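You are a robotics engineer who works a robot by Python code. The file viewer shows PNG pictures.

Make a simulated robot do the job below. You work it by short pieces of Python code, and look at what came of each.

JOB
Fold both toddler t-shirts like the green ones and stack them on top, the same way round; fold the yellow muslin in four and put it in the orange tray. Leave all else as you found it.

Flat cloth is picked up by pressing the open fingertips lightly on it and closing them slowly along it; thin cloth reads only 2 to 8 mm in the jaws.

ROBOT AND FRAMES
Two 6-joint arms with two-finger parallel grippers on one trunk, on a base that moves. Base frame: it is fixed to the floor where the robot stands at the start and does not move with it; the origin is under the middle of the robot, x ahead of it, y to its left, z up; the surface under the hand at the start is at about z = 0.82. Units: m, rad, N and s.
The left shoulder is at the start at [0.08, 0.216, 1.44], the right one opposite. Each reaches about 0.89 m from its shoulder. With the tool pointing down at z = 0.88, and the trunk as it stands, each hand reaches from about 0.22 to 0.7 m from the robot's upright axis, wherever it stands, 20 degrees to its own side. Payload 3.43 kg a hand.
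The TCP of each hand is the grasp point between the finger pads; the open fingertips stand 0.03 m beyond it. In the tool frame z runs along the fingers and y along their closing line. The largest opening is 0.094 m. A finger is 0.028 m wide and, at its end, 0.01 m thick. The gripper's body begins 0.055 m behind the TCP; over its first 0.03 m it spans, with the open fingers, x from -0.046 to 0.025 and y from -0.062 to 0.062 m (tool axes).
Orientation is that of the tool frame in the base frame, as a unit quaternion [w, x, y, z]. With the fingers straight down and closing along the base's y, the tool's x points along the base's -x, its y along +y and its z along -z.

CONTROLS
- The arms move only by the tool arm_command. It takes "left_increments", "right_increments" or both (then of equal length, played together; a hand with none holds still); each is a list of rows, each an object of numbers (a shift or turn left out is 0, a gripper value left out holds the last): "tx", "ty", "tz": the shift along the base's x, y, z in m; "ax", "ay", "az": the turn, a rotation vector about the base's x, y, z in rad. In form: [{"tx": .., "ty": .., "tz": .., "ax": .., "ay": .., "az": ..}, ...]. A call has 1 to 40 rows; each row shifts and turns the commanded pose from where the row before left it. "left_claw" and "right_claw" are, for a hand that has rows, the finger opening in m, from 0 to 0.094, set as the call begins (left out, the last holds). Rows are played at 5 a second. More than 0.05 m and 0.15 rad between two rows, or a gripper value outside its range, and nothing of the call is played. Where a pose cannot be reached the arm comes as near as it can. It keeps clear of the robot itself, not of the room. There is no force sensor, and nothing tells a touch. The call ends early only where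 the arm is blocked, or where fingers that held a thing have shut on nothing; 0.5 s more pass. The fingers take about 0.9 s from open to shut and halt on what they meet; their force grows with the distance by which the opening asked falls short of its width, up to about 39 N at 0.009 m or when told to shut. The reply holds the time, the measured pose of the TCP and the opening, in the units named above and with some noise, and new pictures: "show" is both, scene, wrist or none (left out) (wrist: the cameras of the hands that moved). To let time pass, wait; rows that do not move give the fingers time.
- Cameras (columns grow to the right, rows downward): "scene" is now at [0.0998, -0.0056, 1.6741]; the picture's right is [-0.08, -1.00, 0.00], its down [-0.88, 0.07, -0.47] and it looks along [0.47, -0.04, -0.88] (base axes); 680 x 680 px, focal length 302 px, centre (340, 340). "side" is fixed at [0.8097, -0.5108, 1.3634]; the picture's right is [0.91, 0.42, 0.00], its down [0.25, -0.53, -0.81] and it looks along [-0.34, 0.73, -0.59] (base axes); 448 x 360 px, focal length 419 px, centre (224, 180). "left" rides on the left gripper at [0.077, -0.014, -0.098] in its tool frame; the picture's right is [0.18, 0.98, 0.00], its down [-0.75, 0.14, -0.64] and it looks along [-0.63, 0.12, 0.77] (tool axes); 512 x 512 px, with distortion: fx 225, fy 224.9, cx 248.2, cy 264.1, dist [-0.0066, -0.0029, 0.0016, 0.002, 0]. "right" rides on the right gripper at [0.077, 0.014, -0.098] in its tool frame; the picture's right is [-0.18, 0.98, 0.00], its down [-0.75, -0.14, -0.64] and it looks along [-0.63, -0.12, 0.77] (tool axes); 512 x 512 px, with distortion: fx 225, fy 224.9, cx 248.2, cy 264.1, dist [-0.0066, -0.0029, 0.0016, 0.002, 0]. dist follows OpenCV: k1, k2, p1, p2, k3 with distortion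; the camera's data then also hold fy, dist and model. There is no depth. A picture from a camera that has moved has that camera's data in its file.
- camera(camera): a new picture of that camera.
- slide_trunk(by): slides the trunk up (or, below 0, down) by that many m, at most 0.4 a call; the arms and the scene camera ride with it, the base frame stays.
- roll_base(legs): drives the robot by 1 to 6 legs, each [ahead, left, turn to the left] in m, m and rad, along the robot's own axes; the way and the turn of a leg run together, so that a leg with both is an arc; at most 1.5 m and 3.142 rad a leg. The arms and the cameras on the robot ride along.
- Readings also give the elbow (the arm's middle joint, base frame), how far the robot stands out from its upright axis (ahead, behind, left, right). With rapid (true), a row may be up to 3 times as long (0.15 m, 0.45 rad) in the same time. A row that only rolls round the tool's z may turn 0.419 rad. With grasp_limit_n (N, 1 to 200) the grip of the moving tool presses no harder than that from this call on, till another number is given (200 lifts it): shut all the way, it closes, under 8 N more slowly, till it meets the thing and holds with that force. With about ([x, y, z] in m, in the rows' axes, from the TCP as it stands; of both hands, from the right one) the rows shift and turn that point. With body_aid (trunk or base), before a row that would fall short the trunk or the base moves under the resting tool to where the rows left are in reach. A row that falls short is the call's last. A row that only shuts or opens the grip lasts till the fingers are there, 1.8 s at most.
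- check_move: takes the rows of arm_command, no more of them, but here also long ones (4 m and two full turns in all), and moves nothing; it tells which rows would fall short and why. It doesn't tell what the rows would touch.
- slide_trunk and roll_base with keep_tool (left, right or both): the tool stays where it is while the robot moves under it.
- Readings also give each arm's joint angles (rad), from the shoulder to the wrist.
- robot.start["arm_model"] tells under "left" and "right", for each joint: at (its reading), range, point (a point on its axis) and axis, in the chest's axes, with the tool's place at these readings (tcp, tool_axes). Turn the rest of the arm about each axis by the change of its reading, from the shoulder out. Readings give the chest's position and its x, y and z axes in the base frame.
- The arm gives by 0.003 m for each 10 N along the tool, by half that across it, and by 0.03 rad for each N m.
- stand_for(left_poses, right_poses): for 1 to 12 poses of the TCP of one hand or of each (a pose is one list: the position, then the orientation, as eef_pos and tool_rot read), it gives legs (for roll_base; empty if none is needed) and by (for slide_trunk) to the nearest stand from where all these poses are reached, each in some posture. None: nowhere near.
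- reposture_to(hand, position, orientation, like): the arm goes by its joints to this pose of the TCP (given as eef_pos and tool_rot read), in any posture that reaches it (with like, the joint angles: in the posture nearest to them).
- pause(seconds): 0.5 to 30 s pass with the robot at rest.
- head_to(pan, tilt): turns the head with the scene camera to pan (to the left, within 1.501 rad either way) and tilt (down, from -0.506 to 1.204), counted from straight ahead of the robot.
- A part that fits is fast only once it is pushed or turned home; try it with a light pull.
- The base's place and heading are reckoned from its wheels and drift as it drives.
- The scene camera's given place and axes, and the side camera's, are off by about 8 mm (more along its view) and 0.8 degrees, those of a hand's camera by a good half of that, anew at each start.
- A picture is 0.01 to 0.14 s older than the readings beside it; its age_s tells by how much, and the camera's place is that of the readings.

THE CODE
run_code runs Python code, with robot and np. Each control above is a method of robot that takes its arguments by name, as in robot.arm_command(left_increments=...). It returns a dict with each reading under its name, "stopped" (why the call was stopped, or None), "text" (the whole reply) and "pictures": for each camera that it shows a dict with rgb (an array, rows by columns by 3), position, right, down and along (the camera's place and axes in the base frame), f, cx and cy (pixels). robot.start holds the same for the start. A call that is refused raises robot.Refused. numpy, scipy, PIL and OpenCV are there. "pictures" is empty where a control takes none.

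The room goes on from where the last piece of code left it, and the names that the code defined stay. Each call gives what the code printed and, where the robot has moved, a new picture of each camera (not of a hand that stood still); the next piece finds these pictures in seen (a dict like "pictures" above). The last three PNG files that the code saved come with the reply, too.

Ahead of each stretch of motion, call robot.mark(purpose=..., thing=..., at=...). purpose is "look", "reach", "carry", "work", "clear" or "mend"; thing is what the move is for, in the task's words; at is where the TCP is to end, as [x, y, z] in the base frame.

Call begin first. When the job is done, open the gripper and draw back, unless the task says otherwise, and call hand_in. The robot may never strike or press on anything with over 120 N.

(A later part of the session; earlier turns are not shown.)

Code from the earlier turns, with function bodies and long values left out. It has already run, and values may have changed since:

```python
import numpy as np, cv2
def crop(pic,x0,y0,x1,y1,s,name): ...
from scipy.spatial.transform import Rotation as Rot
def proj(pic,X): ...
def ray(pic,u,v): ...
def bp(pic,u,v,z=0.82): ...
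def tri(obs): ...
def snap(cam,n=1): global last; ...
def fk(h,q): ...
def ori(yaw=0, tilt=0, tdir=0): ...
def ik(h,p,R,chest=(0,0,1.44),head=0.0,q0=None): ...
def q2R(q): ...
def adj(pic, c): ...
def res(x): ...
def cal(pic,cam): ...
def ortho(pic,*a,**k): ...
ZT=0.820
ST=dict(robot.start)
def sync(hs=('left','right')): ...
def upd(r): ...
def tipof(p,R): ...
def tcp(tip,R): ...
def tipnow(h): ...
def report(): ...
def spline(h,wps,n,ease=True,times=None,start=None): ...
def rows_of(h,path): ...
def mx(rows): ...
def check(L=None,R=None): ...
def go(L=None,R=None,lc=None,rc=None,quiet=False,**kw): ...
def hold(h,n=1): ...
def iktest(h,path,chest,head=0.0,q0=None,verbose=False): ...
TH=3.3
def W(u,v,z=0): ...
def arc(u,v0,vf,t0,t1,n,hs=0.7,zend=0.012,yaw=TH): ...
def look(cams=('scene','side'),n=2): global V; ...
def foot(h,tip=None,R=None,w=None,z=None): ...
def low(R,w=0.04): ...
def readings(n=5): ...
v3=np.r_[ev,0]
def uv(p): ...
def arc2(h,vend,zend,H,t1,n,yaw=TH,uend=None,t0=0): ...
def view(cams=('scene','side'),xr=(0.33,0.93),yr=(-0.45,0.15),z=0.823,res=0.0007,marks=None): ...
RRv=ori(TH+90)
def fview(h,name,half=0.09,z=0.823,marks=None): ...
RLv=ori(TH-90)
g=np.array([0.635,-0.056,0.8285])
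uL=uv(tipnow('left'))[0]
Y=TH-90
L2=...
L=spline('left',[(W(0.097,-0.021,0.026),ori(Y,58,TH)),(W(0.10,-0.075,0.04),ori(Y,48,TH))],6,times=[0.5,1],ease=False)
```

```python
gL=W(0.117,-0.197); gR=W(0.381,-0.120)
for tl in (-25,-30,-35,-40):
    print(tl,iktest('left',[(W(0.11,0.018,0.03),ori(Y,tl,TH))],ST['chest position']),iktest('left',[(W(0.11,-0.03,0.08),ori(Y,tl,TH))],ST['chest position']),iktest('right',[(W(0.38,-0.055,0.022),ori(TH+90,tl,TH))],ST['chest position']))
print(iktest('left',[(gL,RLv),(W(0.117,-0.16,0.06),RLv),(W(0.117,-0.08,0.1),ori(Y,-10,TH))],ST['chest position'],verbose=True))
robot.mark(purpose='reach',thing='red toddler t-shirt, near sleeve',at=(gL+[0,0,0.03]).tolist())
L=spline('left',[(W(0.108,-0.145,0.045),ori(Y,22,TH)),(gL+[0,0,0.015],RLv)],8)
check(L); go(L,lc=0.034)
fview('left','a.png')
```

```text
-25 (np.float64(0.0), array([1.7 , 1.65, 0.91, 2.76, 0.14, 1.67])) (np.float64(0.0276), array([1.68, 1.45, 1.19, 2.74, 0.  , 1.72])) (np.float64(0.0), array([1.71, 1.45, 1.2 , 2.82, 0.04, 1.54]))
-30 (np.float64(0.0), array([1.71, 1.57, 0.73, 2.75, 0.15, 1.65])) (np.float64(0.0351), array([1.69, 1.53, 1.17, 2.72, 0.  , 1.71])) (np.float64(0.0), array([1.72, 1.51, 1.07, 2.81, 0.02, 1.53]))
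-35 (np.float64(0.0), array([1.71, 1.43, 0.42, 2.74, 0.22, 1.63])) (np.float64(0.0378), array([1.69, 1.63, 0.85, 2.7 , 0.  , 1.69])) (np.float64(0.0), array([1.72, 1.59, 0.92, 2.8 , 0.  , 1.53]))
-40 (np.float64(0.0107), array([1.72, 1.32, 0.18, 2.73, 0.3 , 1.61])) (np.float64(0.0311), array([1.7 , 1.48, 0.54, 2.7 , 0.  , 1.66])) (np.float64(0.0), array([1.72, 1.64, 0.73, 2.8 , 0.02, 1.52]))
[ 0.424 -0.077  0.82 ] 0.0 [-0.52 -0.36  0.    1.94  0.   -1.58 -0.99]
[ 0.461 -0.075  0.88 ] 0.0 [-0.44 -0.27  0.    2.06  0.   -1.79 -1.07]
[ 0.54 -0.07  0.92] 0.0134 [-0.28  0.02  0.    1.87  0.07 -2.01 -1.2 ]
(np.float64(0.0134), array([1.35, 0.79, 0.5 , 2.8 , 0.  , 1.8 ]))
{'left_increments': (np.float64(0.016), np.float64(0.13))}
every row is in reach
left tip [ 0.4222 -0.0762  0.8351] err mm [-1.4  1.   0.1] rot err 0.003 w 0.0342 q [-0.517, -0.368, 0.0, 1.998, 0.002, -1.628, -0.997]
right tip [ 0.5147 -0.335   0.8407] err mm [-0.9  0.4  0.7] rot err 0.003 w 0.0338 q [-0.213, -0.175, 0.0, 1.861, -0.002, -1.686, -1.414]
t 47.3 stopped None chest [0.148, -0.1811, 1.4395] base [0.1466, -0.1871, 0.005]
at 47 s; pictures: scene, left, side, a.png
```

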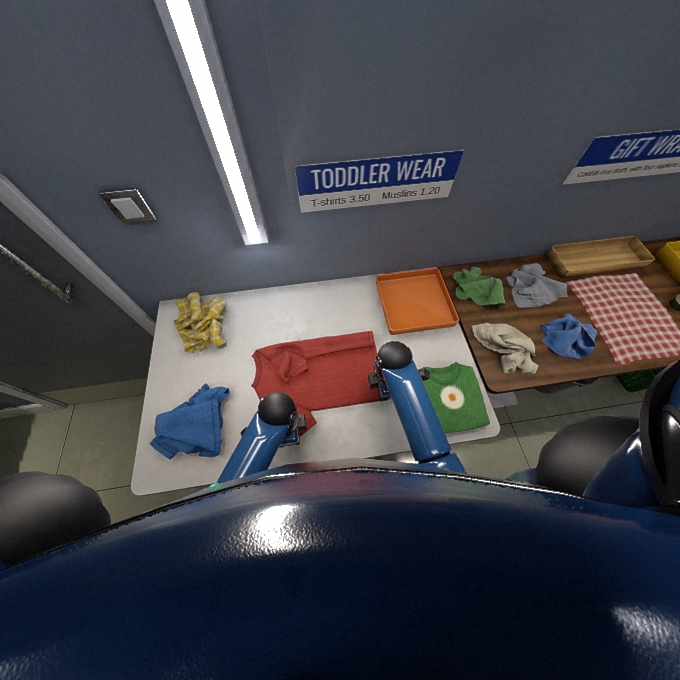

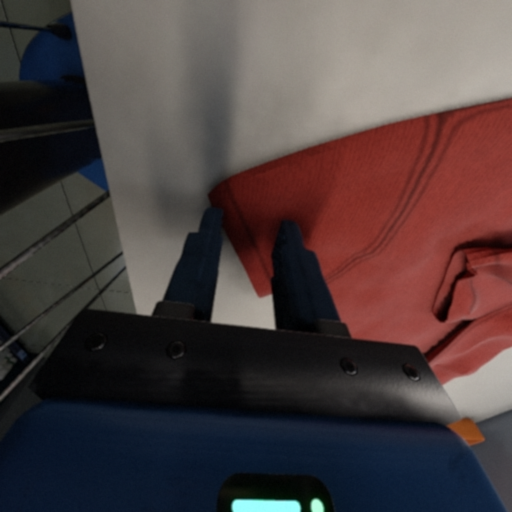

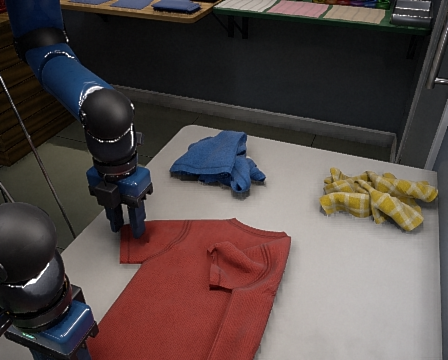

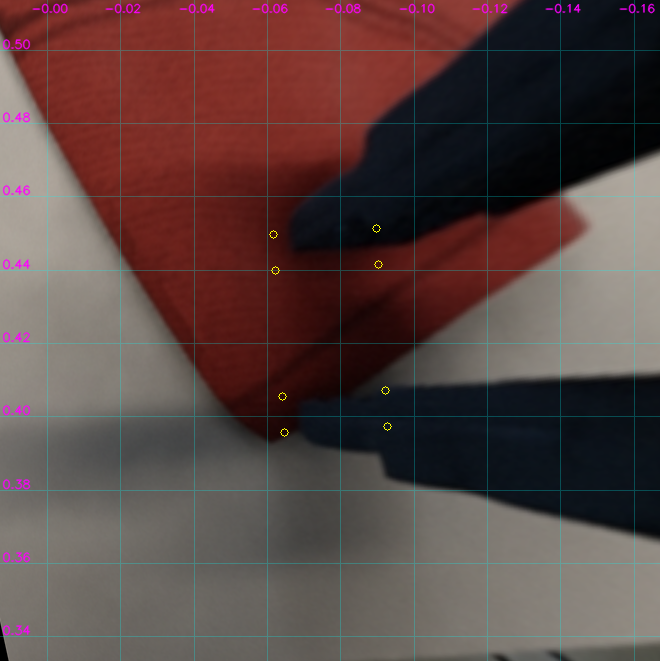

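```python
robot.mark(purpose='work',thing='red toddler t-shirt, near side fold',at=W(0.11,0.02,0.06).tolist())
gL=W(0.114,-0.193,0.0007); gR=W(0.383,-0.118,0.0007)
go(spline('left',[(gL,RLv)],2),spline('right',[(gR,RRv)],2))
go(spline('left',[(gL+0.014*v3,RLv)],4,ease=False),spline('right',[(gR+0.014*v3,RRv)],4,ease=False),lc=0.0,rc=0.0)
uL=0.114; uR=0.383; YR=TH+90
L=spline('left',[(W(uL,-0.158,0.052),ori(Y,0,TH)),(W(uL,-0.095,0.092),ori(Y,-4,TH)),(W(uL-0.003,-0.035,0.078),ori(Y,-12,TH)),(W(uL-0.005,0.0,0.045),ori(Y,-28,TH))],14,times=[0.25,0.55,0.8,1])
R=spline('right',[(W(uR,-0.100,0.016),ori(YR,-4,TH)),(W(uR,-0.086,0.028),ori(YR,-14,TH)),(W(uR,-0.068,0.028),ori(YR,-26,TH)),(W(uR,-0.054,0.021),ori(YR,-38,TH))],14,times=[0.25,0.55,0.8,1])
check(L,R); print(iktest('left',L,ST['chest position']),iktest('right',R,ST['chest position']))
```

```text
left tip [ 0.4257 -0.0735  0.8225] err mm [-1.7  0.5  1.8] rot err 0.004 w 0.0342 q [-0.496, -0.36, 0.0, 1.953, 0.003, -1.588, -1.018]
right tip [ 0.5166 -0.3373  0.8225] err mm [-1.2  0.9  1.8] rot err 0.003 w 0.0338 q [-0.202, -0.168, 0.0, 1.796, -0.002, -1.627, -1.424]
t 48.2 stopped None chest [0.1468, -0.1812, 1.4397] base [0.1466, -0.1871, 0.005]
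left tip [ 0.4397 -0.0723  0.8225] err mm [-1.5  0.9  1.8] rot err 0.008 w 0.0076 q [-0.459, -0.323, 0.0, 1.927, 0.009, -1.606, -1.054]
right tip [ 0.5314 -0.3364  0.8224] err mm [-0.4  1.   1.7] rot err 0.003 w 0.0095 q [-0.195, -0.129, 0.0, 1.759, -0.002, -1.627, -1.431]
t 49.4 stopped None chest [0.1472, -0.1811, 1.4396] base [0.1466, -0.1871, 0.005]
{'left_increments': (np.float64(0.024), np.float64(0.092)), 'right_increments': (np.float64(0.008), np.float64(0.073))}
left hand would fall short: row 11 (row 11: joint 5 at its end (1 is at the shoulder); short by 0.009 m and 0.035 rad; another posture of the arm reaches the last pose; with body_aid the robot looks for a place from which the rows are in reach)
right hand would fall short: row 11 (row 11: joint 5 at its end (1 is at the shoulder); short by 0.003 m and 0.035 rad; another posture of the arm reaches the last pose; with body_aid the robot looks for a place from which the rows are in reach)
(np.float64(0.0035), array([1.41, 0.84, 0.52, 2.75, 0.  , 1.68])) (np.float64(0.0034), array([1.68, 1.03, 0.8 , 2.81, 0.  , 1.52]))
at 49 s; pictures: scene, right, left, side
```

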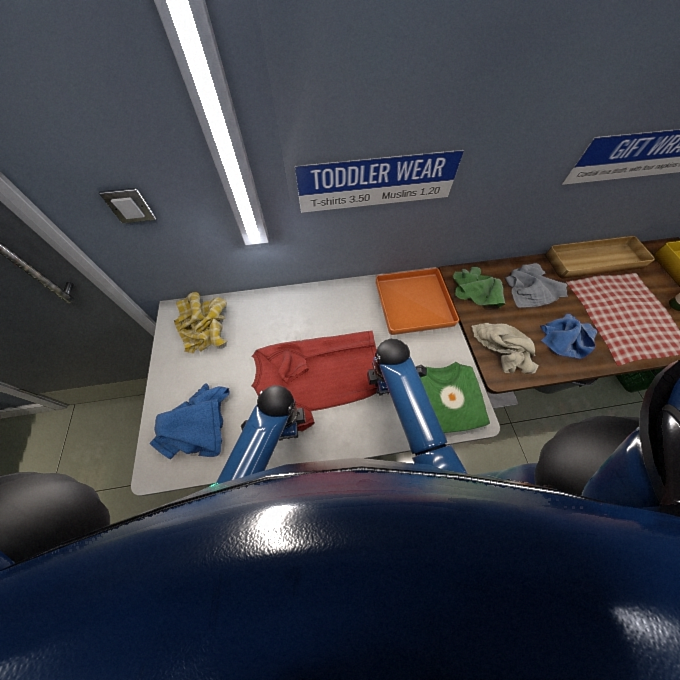

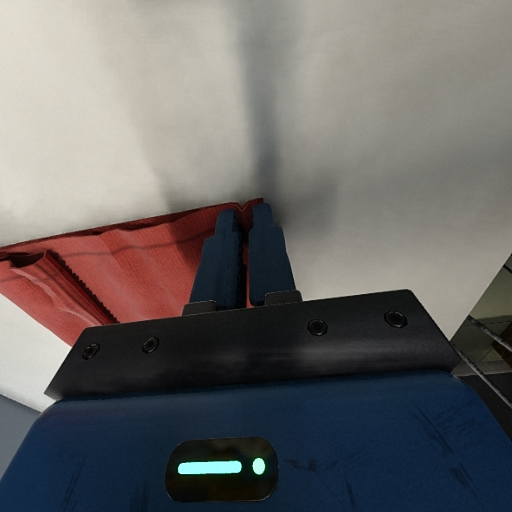

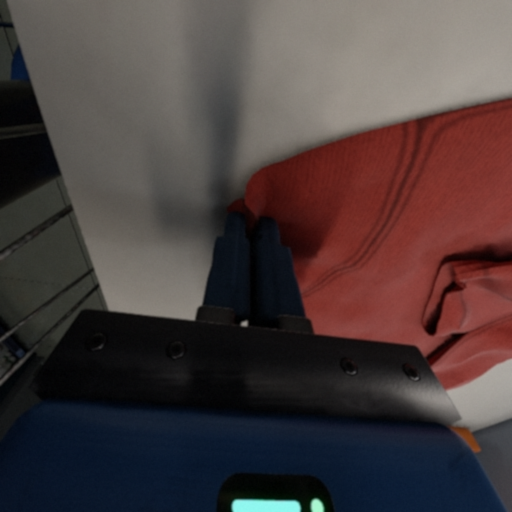

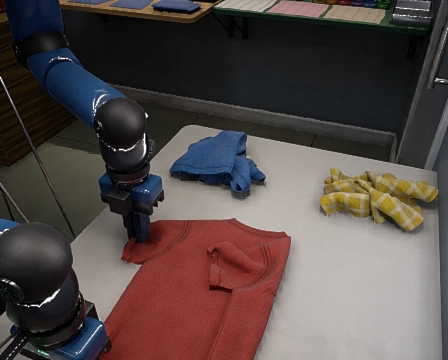

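```python
def okpose(h,tip,R,m=0.06,chest=None):
    q,e=ik(h,tcp(tip,R),R,ST['chest position'] if chest is None else chest,ST['robot x, y, heading'][2],ST[h+'_joint angles'])
    return e<5e-4 and abs(q[5])<2.007-m and q[3]>0.3
def maxback(h,tip,yaw,want):
    t=want
    while not okpose(h,tip,ori(yaw,t,TH)) and t<20: t+=1
    return t
wl=[W(uL,-0.158,0.052),W(uL,-0.095,0.092),W(uL-0.003,-0.035,0.078),W(uL-0.005,0.0,0.043)]
wr=[W(uR,-0.100,0.016),W(uR,-0.086,0.028),W(uR,-0.068,0.027),W(uR,-0.054,0.020)]
tl=[maxback('left',p,Y,t) for p,t in zip(wl,[0,-4,-12,-28])]; tr=[maxback('right',p,YR,t) for p,t in zip(wr,[-4,-14,-26,-38])]
print(tl,tr)
L=spline('left',[(p,ori(Y,t,TH)) for p,t in zip(wl,tl)],14,times=[0.25,0.55,0.8,1])
R=spline('right',[(p,ori(YR,t,TH)) for p,t in zip(wr,tr)],14,times=[0.25,0.55,0.8,1])
c=check(L,R)
if 'every row is in reach' in c['text']:
    go(L,R); view(('scene','side')); crop(V['side'],130,170,320,360,5,'b.png')
```

```text
[0, -2, -6, -23] [-4, -14, -18, -23]
{'left_increments': (np.float64(0.024), np.float64(0.098)), 'right_increments': (np.float64(0.007), np.float64(0.052))}
every row is in reach
left tip [ 0.6183 -0.0566  0.8632] err mm [-1.5  1.2  0.2] rot err 0.003 w 0.0034 q [-0.175, 0.393, 0.0, 1.169, 0.101, -1.953, -1.318]
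right tip [ 0.5806 -0.334   0.8405] err mm [-1.1  0.6  0.6] rot err 0.006 w 0.0042 q [-0.154, 0.271, 0.0, 1.281, 0.037, -1.95, -1.468]
t 55.4 stopped None chest [0.1475, -0.1811, 1.4395] base [0.1466, -0.1871, 0.005]
at 55 s; pictures: scene, right, left, side, a.png, b.png
```

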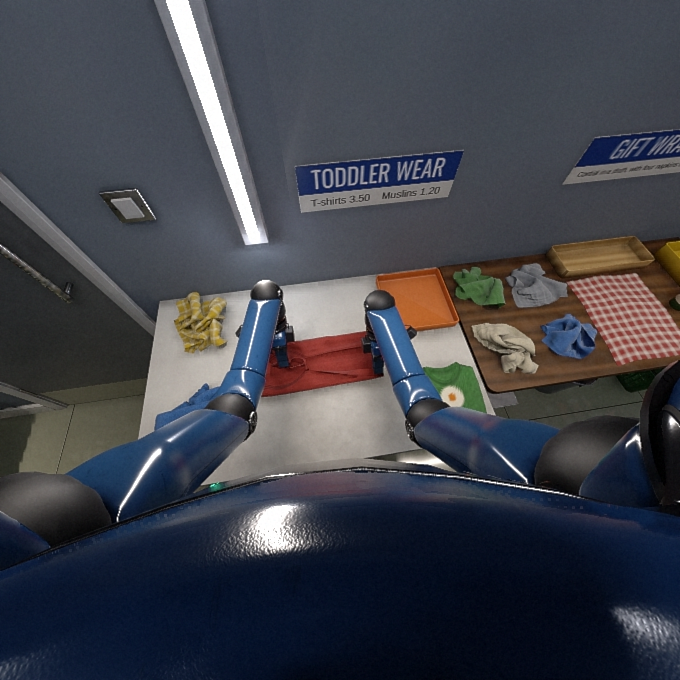

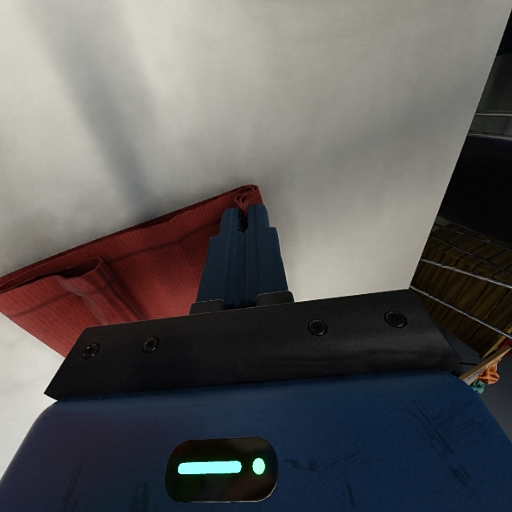

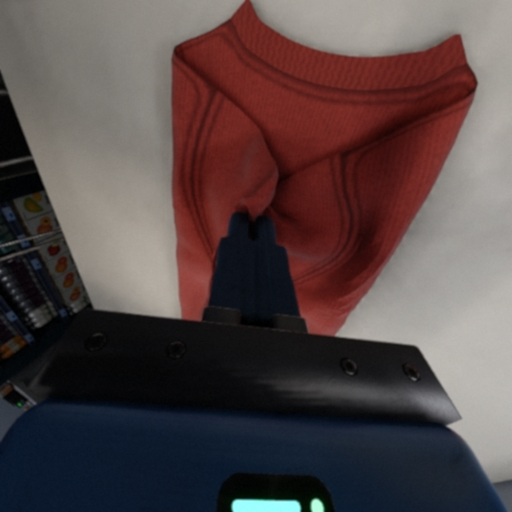

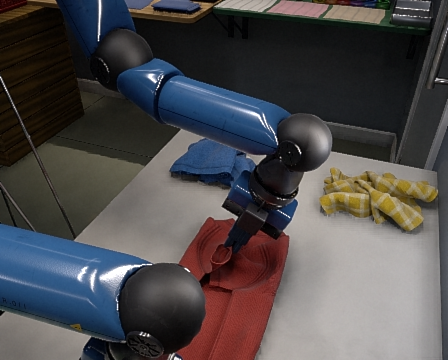

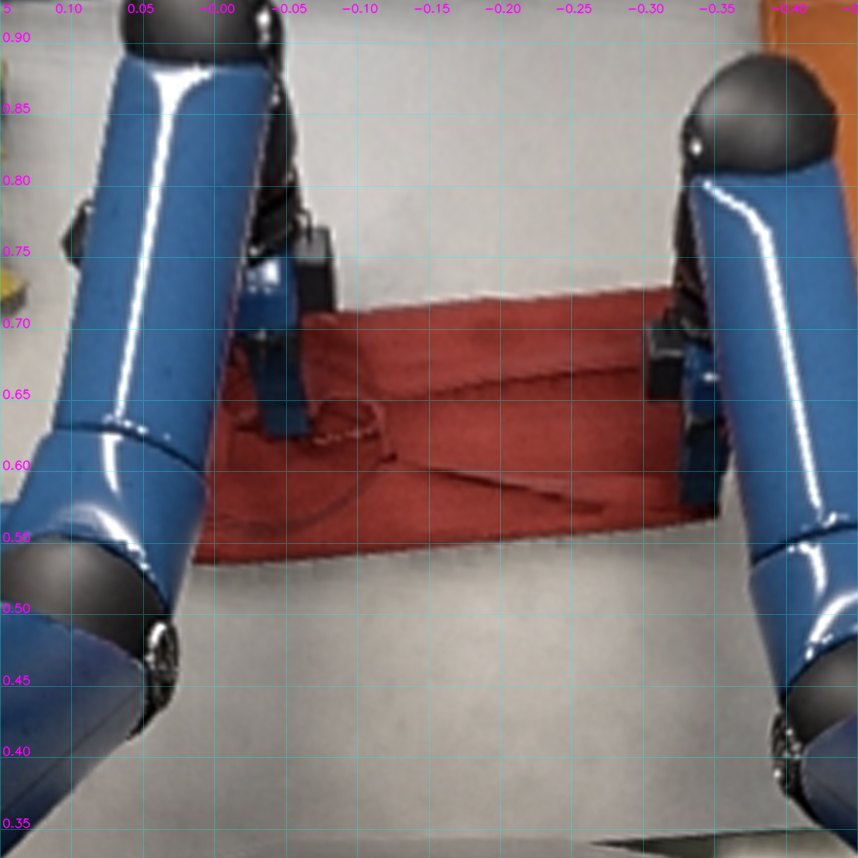

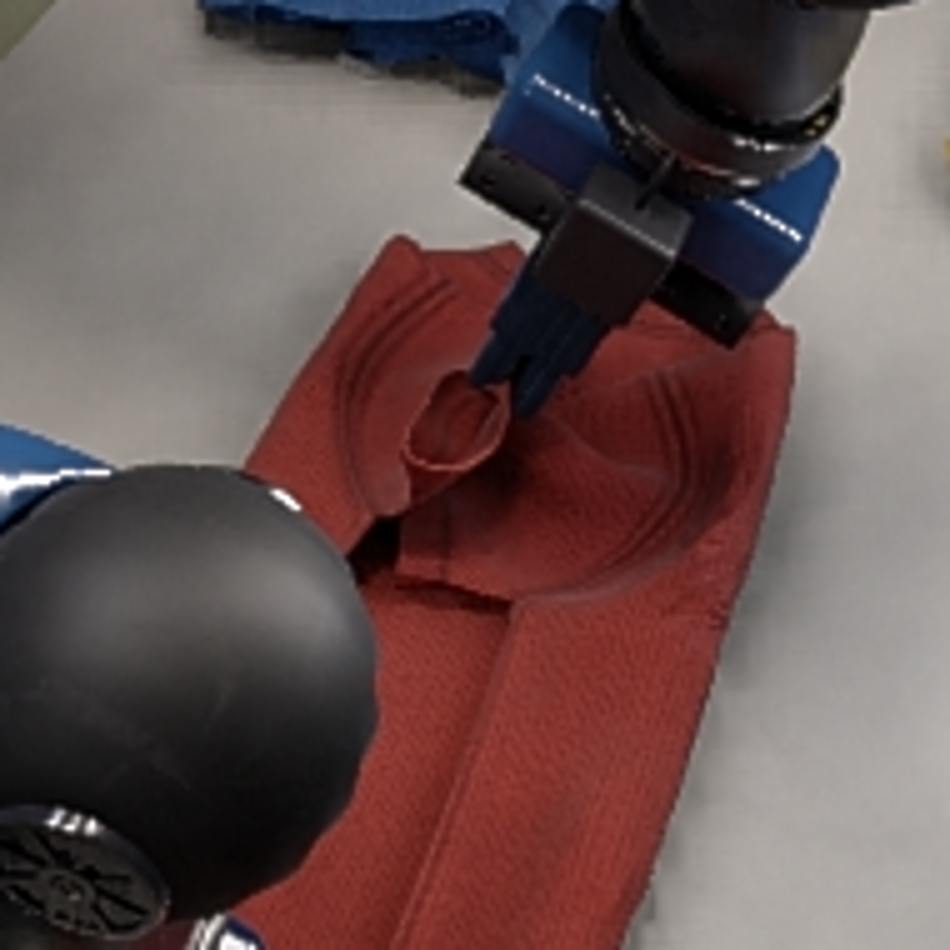

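```python
L=spline('left',[(W(uL-0.005,0.012,0.034),ori(Y,-27,TH))],2,ease=False); R=spline('right',[(W(uR,-0.052,0.019),ori(YR,-23,TH))],2,ease=False)
L2=spline('left',[(W(uL-0.005,0.016,0.034),ori(Y,-27,TH)),(W(uL-0.003,0.075,0.036),ori(Y,-18,TH))],7,times=[0.35,1],ease=False,start=L[-1])
R2=spline('right',[(W(uR,-0.049,0.020),ori(YR,-23,TH)),(W(uR,0.015,0.021),ori(YR,-20,TH))],7,times=[0.35,1],ease=False,start=R[-1])
c=check(L+L2,R+R2)
if 'every row is in reach' in c['text']:
    go(L,R,quiet=True)
    robot.mark(purpose='clear',thing='red toddler t-shirt, near side fold',at=W(0.11,0.085,0.065).tolist())
    go(L2,R2,lc=0.02,rc=0.02); view(('scene','side')); crop(V['side'],130,170,320,360,5,'b.png')
```

```text
{'left_increments': (np.float64(0.018), np.float64(0.035)), 'right_increments': (np.float64(0.021), np.float64(0.012))}
every row is in reach
left tip [ 0.6935 -0.0546  0.8564] err mm [-1.2  1.   0.4] rot err 0.004 w 0.0205 q [-0.157, 0.606, 0.0, 0.819, 0.066, -1.735, -1.354]
right tip [ 0.65   -0.3299  0.8416] err mm [-0.6  0.6  0.6] rot err 0.003 w 0.0201 q [-0.141, 0.463, 0.0, 1.007, 0.028, -1.815, -1.485]
t 58.8 stopped None chest [0.148, -0.1811, 1.4395] base [0.1467, -0.1871, 0.005]
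at 59 s; pictures: scene, right, left, side, a.png, b.png
```

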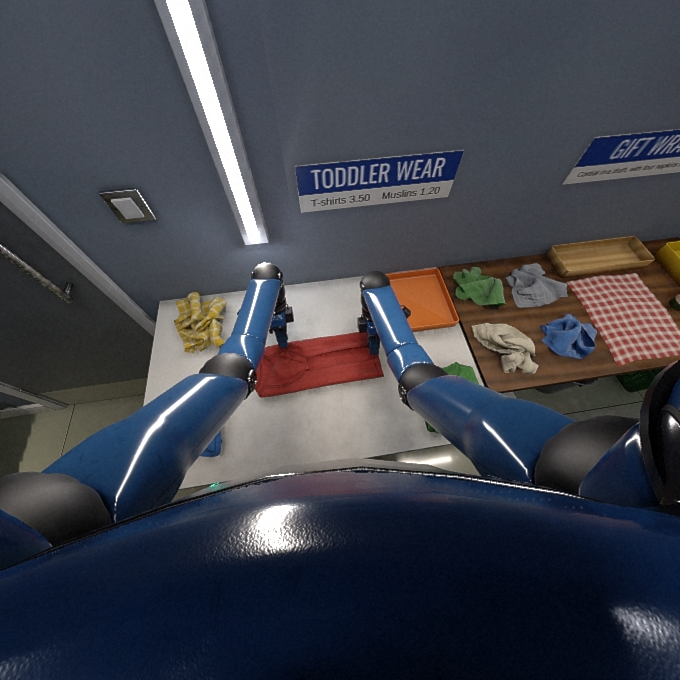

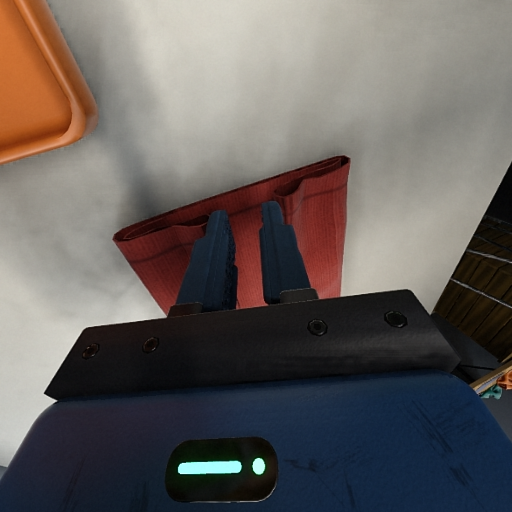

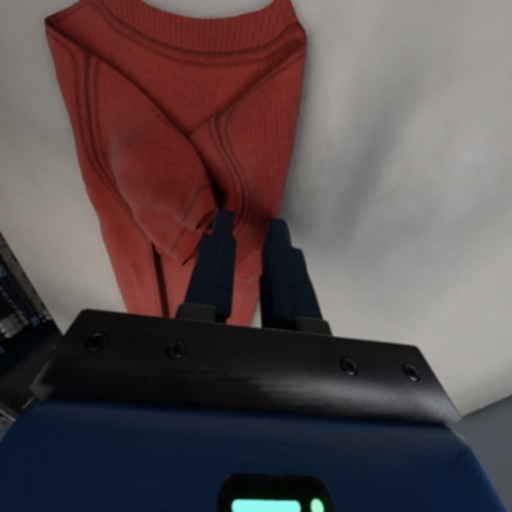

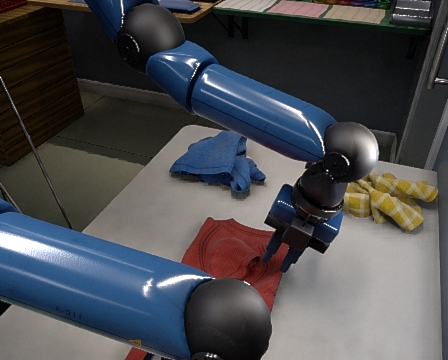

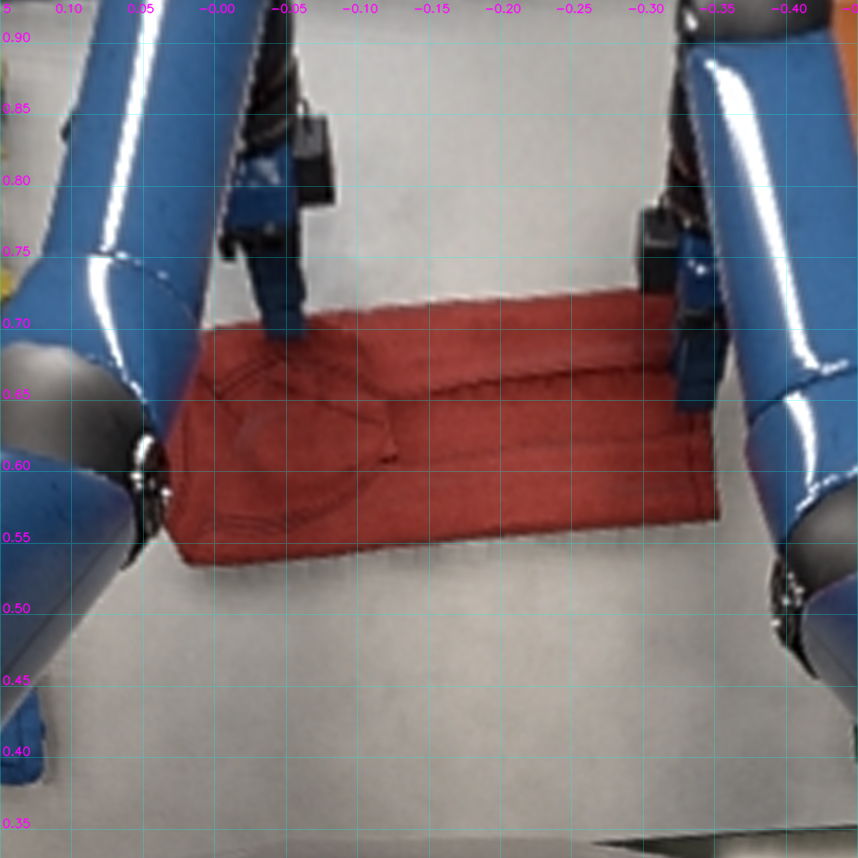

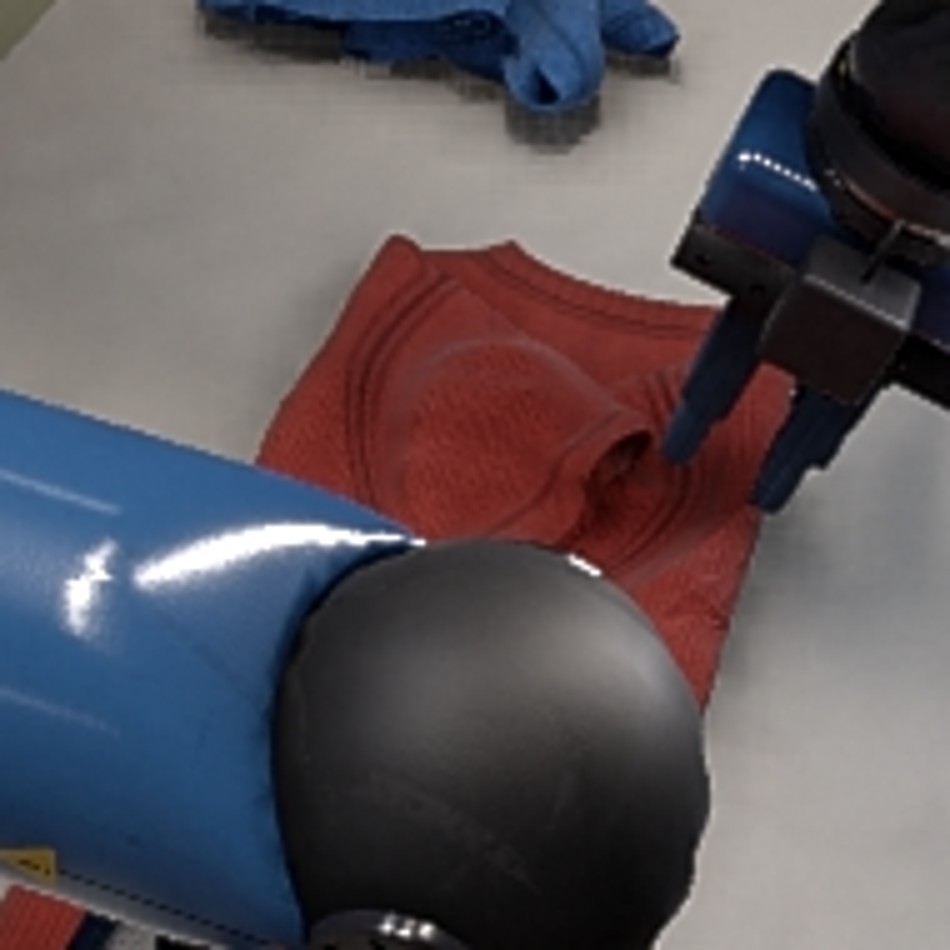

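```python
pL=np.array([0.622,0.012,ZT+0.0008]); pR=np.array([0.6465,-0.327,ZT+0.0008])
L=spline('left',[([0.665,-0.025,0.866],ori(Y,-10,TH)),(pL+[0,0,0.025],RLv),(pL,RLv)],8)
R=spline('right',[(pR+[0,0,0.015],RRv),(pR,RRv)],8,times=[0.7,1])
def turn(pL,pR,c1,ang,yl,yr,n,stretch=0.002):
    c0=(pL+pR)/2; L=[];R=[]
    s=np.arange(1,n+1)/n; s=0.7*s+0.3*(0.5-0.5*np.cos(np.pi*s))
    for f in s:
        Q=Rot.from_euler('z',ang*f,degrees=True).as_matrix(); c=c0+(np.r_[c1,c0[2]]-c0)*f
        k=1+stretch*min(1,4*f)/np.linalg.norm(pL-c0)
        L.append((c+k*Q@(pL-c0),ori(yl+ang*f))); R.append((c+k*Q@(pR-c0),ori(yr+ang*f)))
    return L,R
L2,R2=turn(pL,pR,[0.588,-0.19],90,Y,YR,18,stretch=0.001)
c=check(L+L2,R+R2)
print(iktest('left',L+L2,ST['chest position'],q0=ST['left_joint angles']),iktest('right',R+R2,ST['chest position'],q0=ST['right_joint angles']))
# later half fold, reach test
def ori2(yaw,tf,ts,d=TH):
    # lean tf toward direction d, after a sideways lean ts (tips toward d+90)
    dd=np.radians(d); ax=np.array([np.sin(dd),-np.cos(dd),0])
    return Rot.from_rotvec(ax*np.radians(tf)).as_matrix()@ori(yaw,ts,d+90)
for x,z,tf in [(0.76,0.0,0),(0.70,0.12,20),(0.58,0.17,30),(0.48,0.11,38),(0.425,0.035,40),(0.39,0.05,35)]:
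    print(x,iktest('left',[([x,-0.19+0.055,ZT+z],ori2(Y,tf,-12))],ST['chest position']),iktest('right',[([x,-0.19-0.055,ZT+z],ori2(YR,tf,12))],ST['chest position']))
```

```text
{'left_increments': (np.float64(0.025), np.float64(0.102)), 'right_increments': (np.float64(0.014), np.float64(0.102))}
right hand would fall short: row 25 (row 25: the arm is stretched; short by 0.012 m and 0.07 rad; the last pose is in reach with the trunk moved by -0.15 m; with body_aid the robot looks for a place from which the rows are in reach)
(np.float64(0.0), array([0.97, 0.89, 0.7 , 2.8 , 0.2 , 1.55])) (np.float64(0.0052), array([1.48, 1.29, 0.18, 2.84, 0.2 , 0.19]))
0.76 (np.float64(0.0), array([1.64, 1.52, 0.61, 2.65, 0.77, 1.65])) (np.float64(0.0), array([1.68, 1.51, 0.59, 2.64, 0.75, 1.5 ]))
0.7 (np.float64(0.0), array([1.56, 1.32, 0.84, 2.79, 0.51, 1.77])) (np.float64(0.0), array([1.62, 1.32, 0.83, 2.72, 0.49, 1.6 ]))
0.58 (np.float64(0.0), array([1.37, 0.96, 0.33, 2.78, 0.52, 1.91])) (np.float64(0.0), array([1.49, 0.94, 0.31, 2.82, 0.52, 1.71]))
0.48 (np.float64(0.0), array([0.99, 0.62, 0.34, 2.45, 0.88, 2.36])) (np.float64(0.0), array([1.17, 0.56, 0.31, 2.63, 1.  , 2.05]))
0.425 (np.float64(0.0), array([0.64, 0.56, 0.56, 2.19, 0.95, 2.87])) (np.float64(0.0), array([0.8 , 0.48, 0.53, 2.27, 1.15, 2.64]))
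0.39 (np.float64(0.0), array([0.51, 0.53, 0.46, 2.27, 0.81, 2.92])) (np.float64(0.0), array([0.63, 0.44, 0.43, 2.32, 0.98, 2.73]))
at 59 s; pictures: scene, side
```

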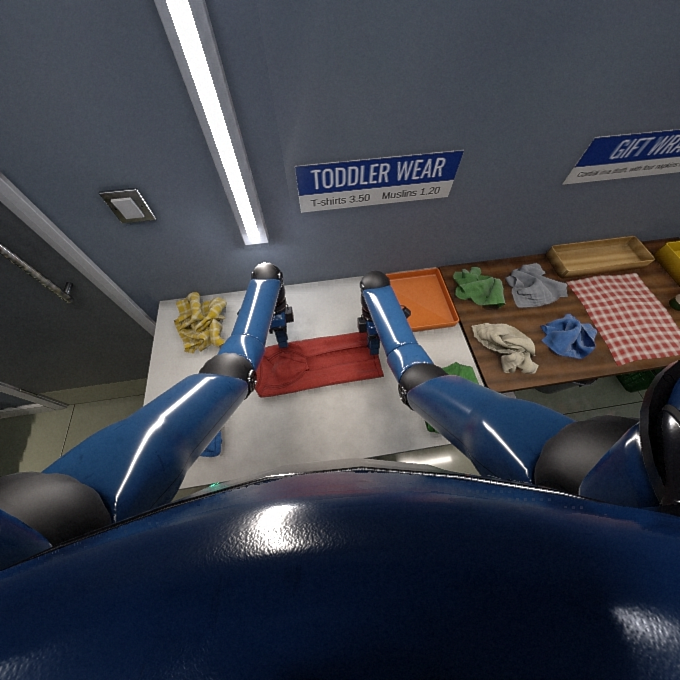

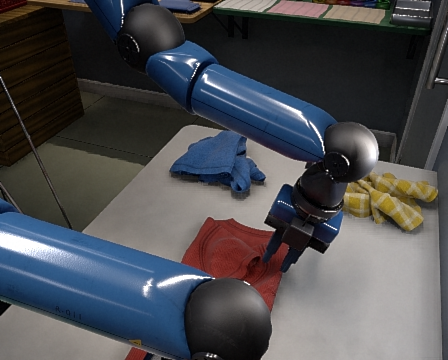

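```python
L2,R2=turn(pL,pR,[0.572,-0.195],90,Y,YR,18,stretch=0.001)
c=check(L+L2,R+R2)
if 'every row is in reach' in c['text']:
    robot.mark(purpose='reach',thing='red toddler t-shirt, collar end and hem end',at=(pR+[0,0,0.03]).tolist())
    go(L,R)
```

```text
{'left_increments': (np.float64(0.025), np.float64(0.102)), 'right_increments': (np.float64(0.013), np.float64(0.102))}
every row is in reach
left tip [0.6207 0.0131 0.8221] err mm [-1.3  1.3  1.3] rot err 0.007 w 0.0201 q [-0.051, 0.108, 0.0, 1.497, 0.007, -1.606, -1.461]
right tip [ 0.6459 -0.3263  0.8224] err mm [-0.6  0.7  1.6] rot err 0.002 w 0.0201 q [-0.166, 0.195, 0.0, 1.386, 0.002, -1.583, -1.463]
t 61.4 stopped None chest [0.1473, -0.1811, 1.4395] base [0.1466, -0.1871, 0.005]
at 61 s; pictures: scene, right, left, side
```

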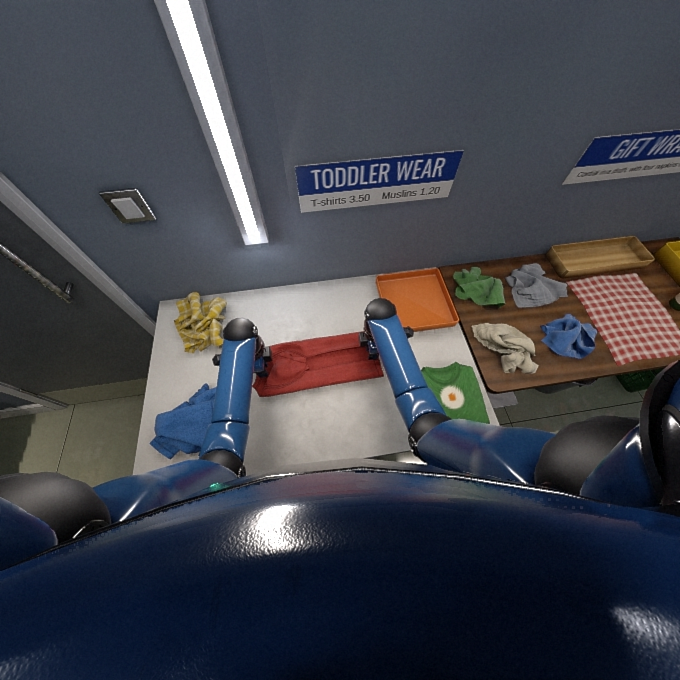

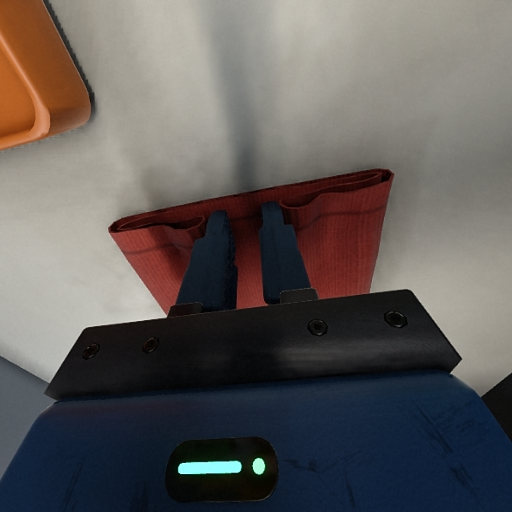

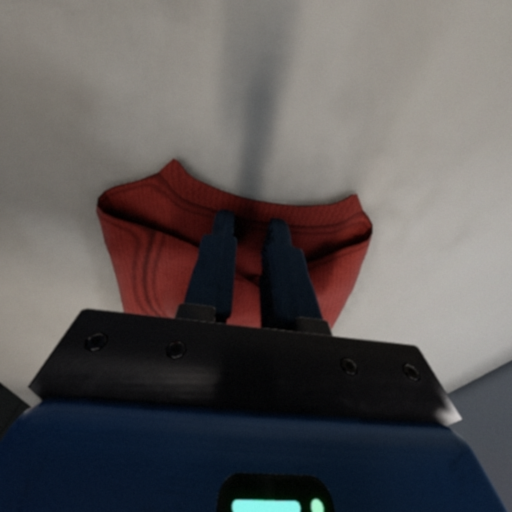

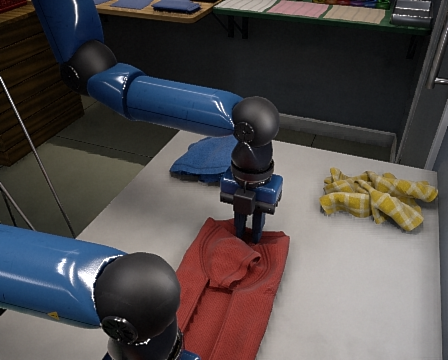

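```python
robot.mark(purpose='work',thing='red toddler t-shirt, turn for the half fold',at=(R2[-1][0]+[0,0,0.03]).tolist())
go(L2,R2); view(('scene','side'))
```

```text
left tip [ 0.4001 -0.2067  0.8222] err mm [-1.5  0.5  1.4] rot err 0.003 w 0.0201 q [-0.953, -0.164, 0.0, 1.792, -0.002, -1.628, 1.007]
right tip [ 0.742  -0.1818  0.8224] err mm [-0.6  0.9  1.6] rot err 0.008 w 0.0201 q [-0.396, 0.716, 0.0, 0.541, -0.002, -1.253, -2.81]
t 65.5 stopped None chest [0.1475, -0.181, 1.4395] base [0.1466, -0.1871, 0.005]
at 65 s; pictures: scene, right, left, side, a.png
```

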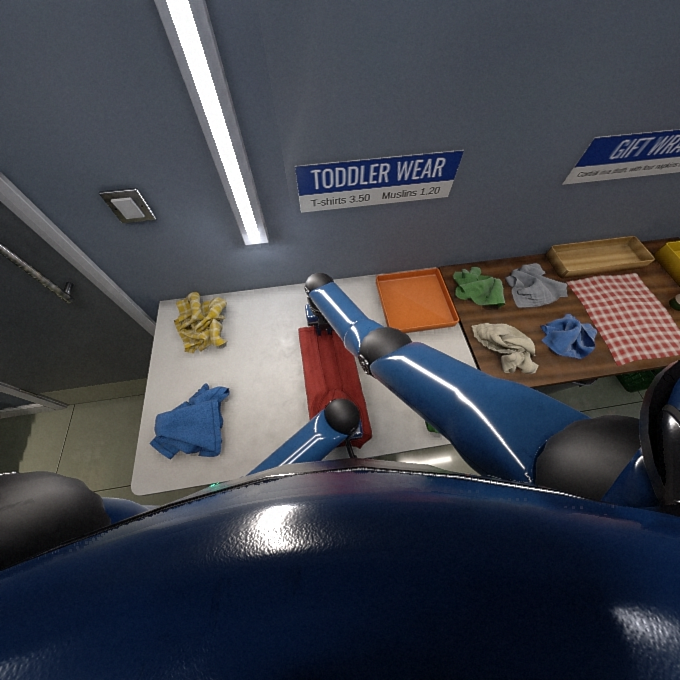

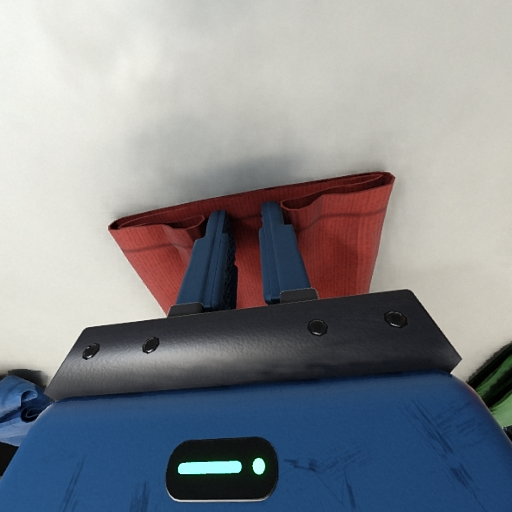

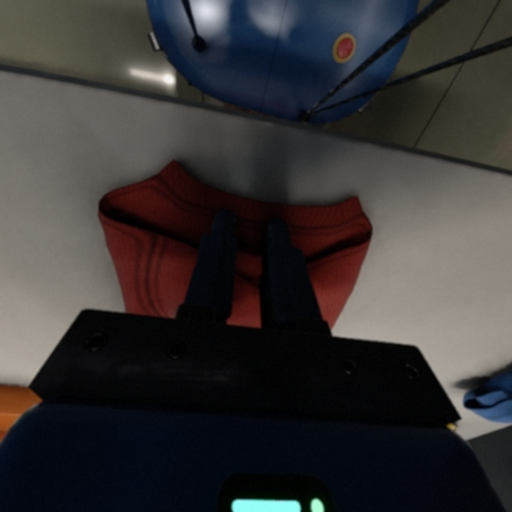

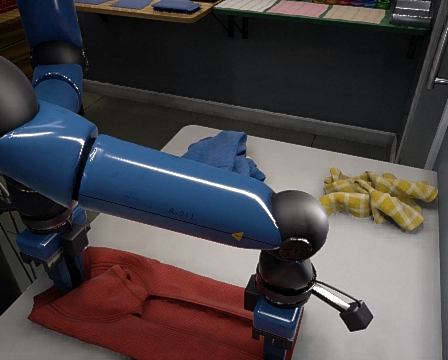

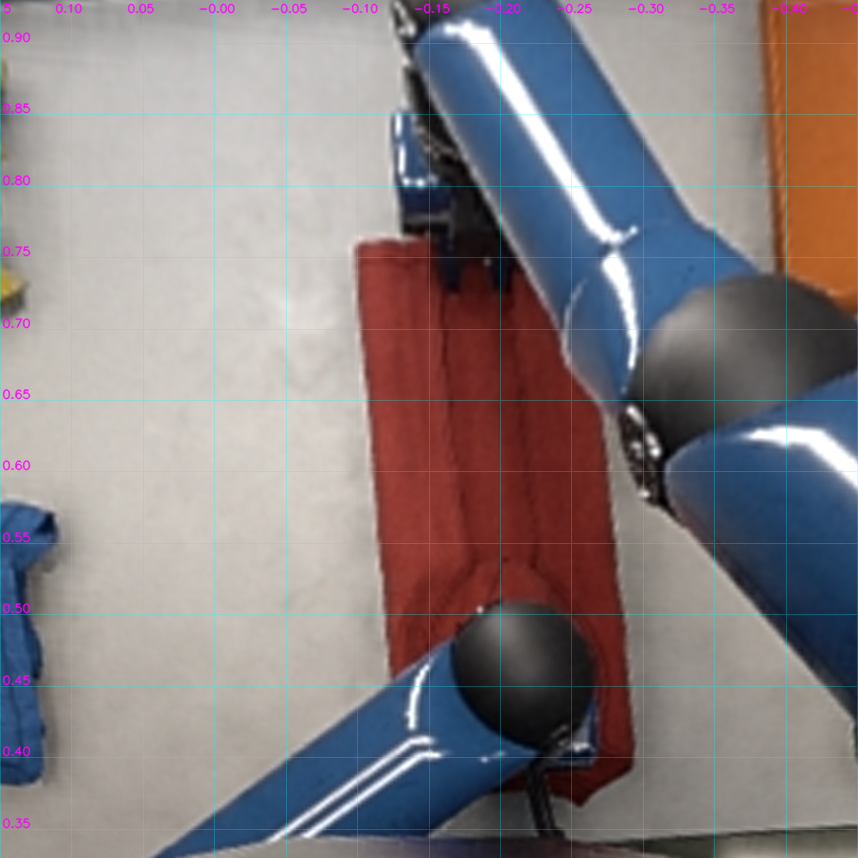

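```python
TH2=3.9
a3=np.array([np.cos(np.radians(TH2)),np.sin(np.radians(TH2)),0]); b3=np.array([-a3[1],a3[0],0])
print([bp(cal(seen['right'],'right'),u,v,0.825).round(4) for u,v in [(109,226),(391,170)]],[bp(cal(seen['left'],'left'),u,v,0.822).round(4) for u,v in [(174,159),(357,195),(100,198),(372,228)]])
H0=np.array([0.7645,-0.179,ZT])
SL=10
RLh=ori2(TH2-90,0,-SL,TH2); RRh=ori2(TH2+90,0,SL,TH2)
gL=H0-0.025*a3+0.056*b3; gR=H0-0.025*a3-0.056*b3
L=spline('left',[([0.41,-0.195,0.865],ori(0)),([0.56,-0.13,0.88],ori2(-42,0,-6)),(gL+[0,0,0.03],RLh)],15,times=[0.15,0.55,1])
R=spline('right',[([0.738,-0.187,0.85],ori(178)),(gR+[-0.005,0,0.04],ori2(135,0,SL,TH2)),(gR+[0,0,0.03],RRh)],15,times=[0.12,0.55,1])
c=check(L,R)
if 'every row is in reach' in c['text']:
    robot.mark(purpose='reach',thing='red toddler t-shirt, hem corners',at=(gR+[0,0,0.03]).tolist())
    go(L,R,lc=0.04,rc=0.04); fview('left','a.png',z=0.826); fview('right','b.png',z=0.826)
```

```text
[array([ 0.7539, -0.0942,  0.825 ]), array([ 0.7676, -0.2603,  0.825 ])] [array([ 0.3638, -0.2549,  0.822 ]), array([ 0.359 , -0.1506,  0.822 ]), array([ 0.3959, -0.2967,  0.822 ]), array([ 0.3766, -0.1293,  0.822 ])]
{'left_increments': (np.float64(0.042), np.float64(0.155)), 'right_increments': (np.float64(0.014), np.float64(0.15))}
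every row is in reach
Traceback (most recent call last):
  File "code36", line 14, in <module>
    go(L,R,lc=0.04,rc=0.04); fview('left','a.png',z=0.826); fview('right','b.png',z=0.826)
    ~~^^^^^^^^^^^^^^^^^^^^^
  File "code8", line 56, in go
    r=robot.arm_command(**k); upd(r)
Refused: row 7 steps farther than a row can; nothing moved
at 65 s; pictures: scene, side
```

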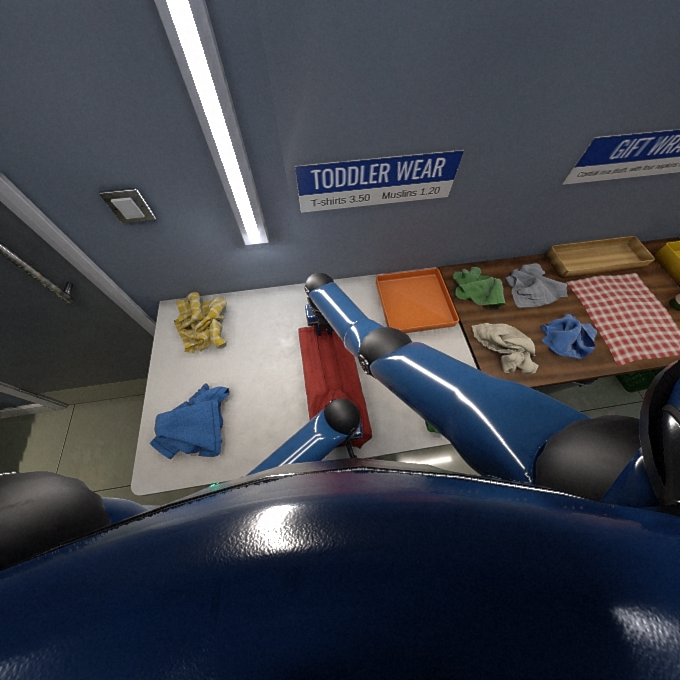

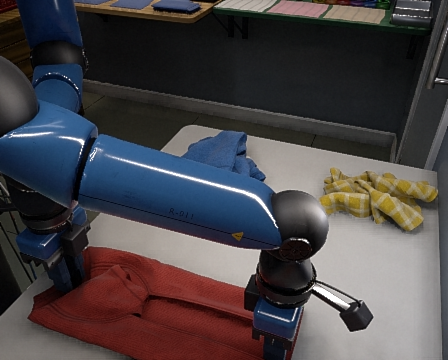

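```python
def auto(specs,nmin=2,vmax=0.045,amax=0.142):
    # specs: {hand:(waypoints,times)} -> paths with the fewest rows inside the limits
    for n in range(nmin,41):
        ps={h:spline(h,w,n,times=t) for h,(w,t) in specs.items()}
        if all(mx(rows_of(h,p))[0]<=vmax and mx(rows_of(h,p))[1]<=amax for h,p in ps.items()): break
    return ps.get('left'),ps.get('right')
def run(L,R,mark=None,**k):
    c=check(L,R)
    if 'every row is in reach' not in c['text']: raise RuntimeError('not in reach')
    if mark: robot.mark(purpose=mark[0],thing=mark[1],at=[float(x) for x in tcp(*((R if (len(mark)>2 and mark[2]=='right') or not L else L)[-1]))])
    return go(L,R,**k)
H0=np.array([0.762,-0.178,ZT])
gL=H0-0.025*a3+0.056*b3; gR=H0-0.025*a3-0.056*b3
L,R=auto({'left':([([0.41,-0.195,0.865],ori(0)),([0.56,-0.13,0.88],ori2(-42,0,-6)),(gL+[0,0,0.03],RLh)],[0.15,0.55,1]),
 'right':([([0.738,-0.187,0.85],ori(178)),(gR+[-0.005,0,0.04],ori2(135,0,SL,TH2)),(gR+[0,0,0.03],RRh)],[0.12,0.55,1])})
run(L,R,('reach','red toddler t-shirt, hem corners'),lc=0.04,rc=0.04); fview('left','a.png',z=0.826); fview('right','b.png',z=0.826)
```

```text
{'left_increments': (np.float64(0.037), np.float64(0.137)), 'right_increments': (np.float64(0.012), np.float64(0.132))}
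every row is in reach
left tip [ 0.7324 -0.1231  0.8497] err mm [-0.8  0.7 -0.3] rot err 0.004 w 0.0403 q [-0.229, 0.48, 0.0, 1.037, 0.171, -1.47, -1.29]
right tip [ 0.7405 -0.2348  0.8504] err mm [-0.4  0.8  0.4] rot err 0.001 w 0.0403 q [-0.23, 0.531, 0.0, 0.956, 0.175, -1.459, -1.426]
t 69.4 stopped None chest [0.1486, -0.1812, 1.4395] base [0.1466, -0.1871, 0.005]
at 69 s; pictures: scene, right, left, side, a.png, b.png
```

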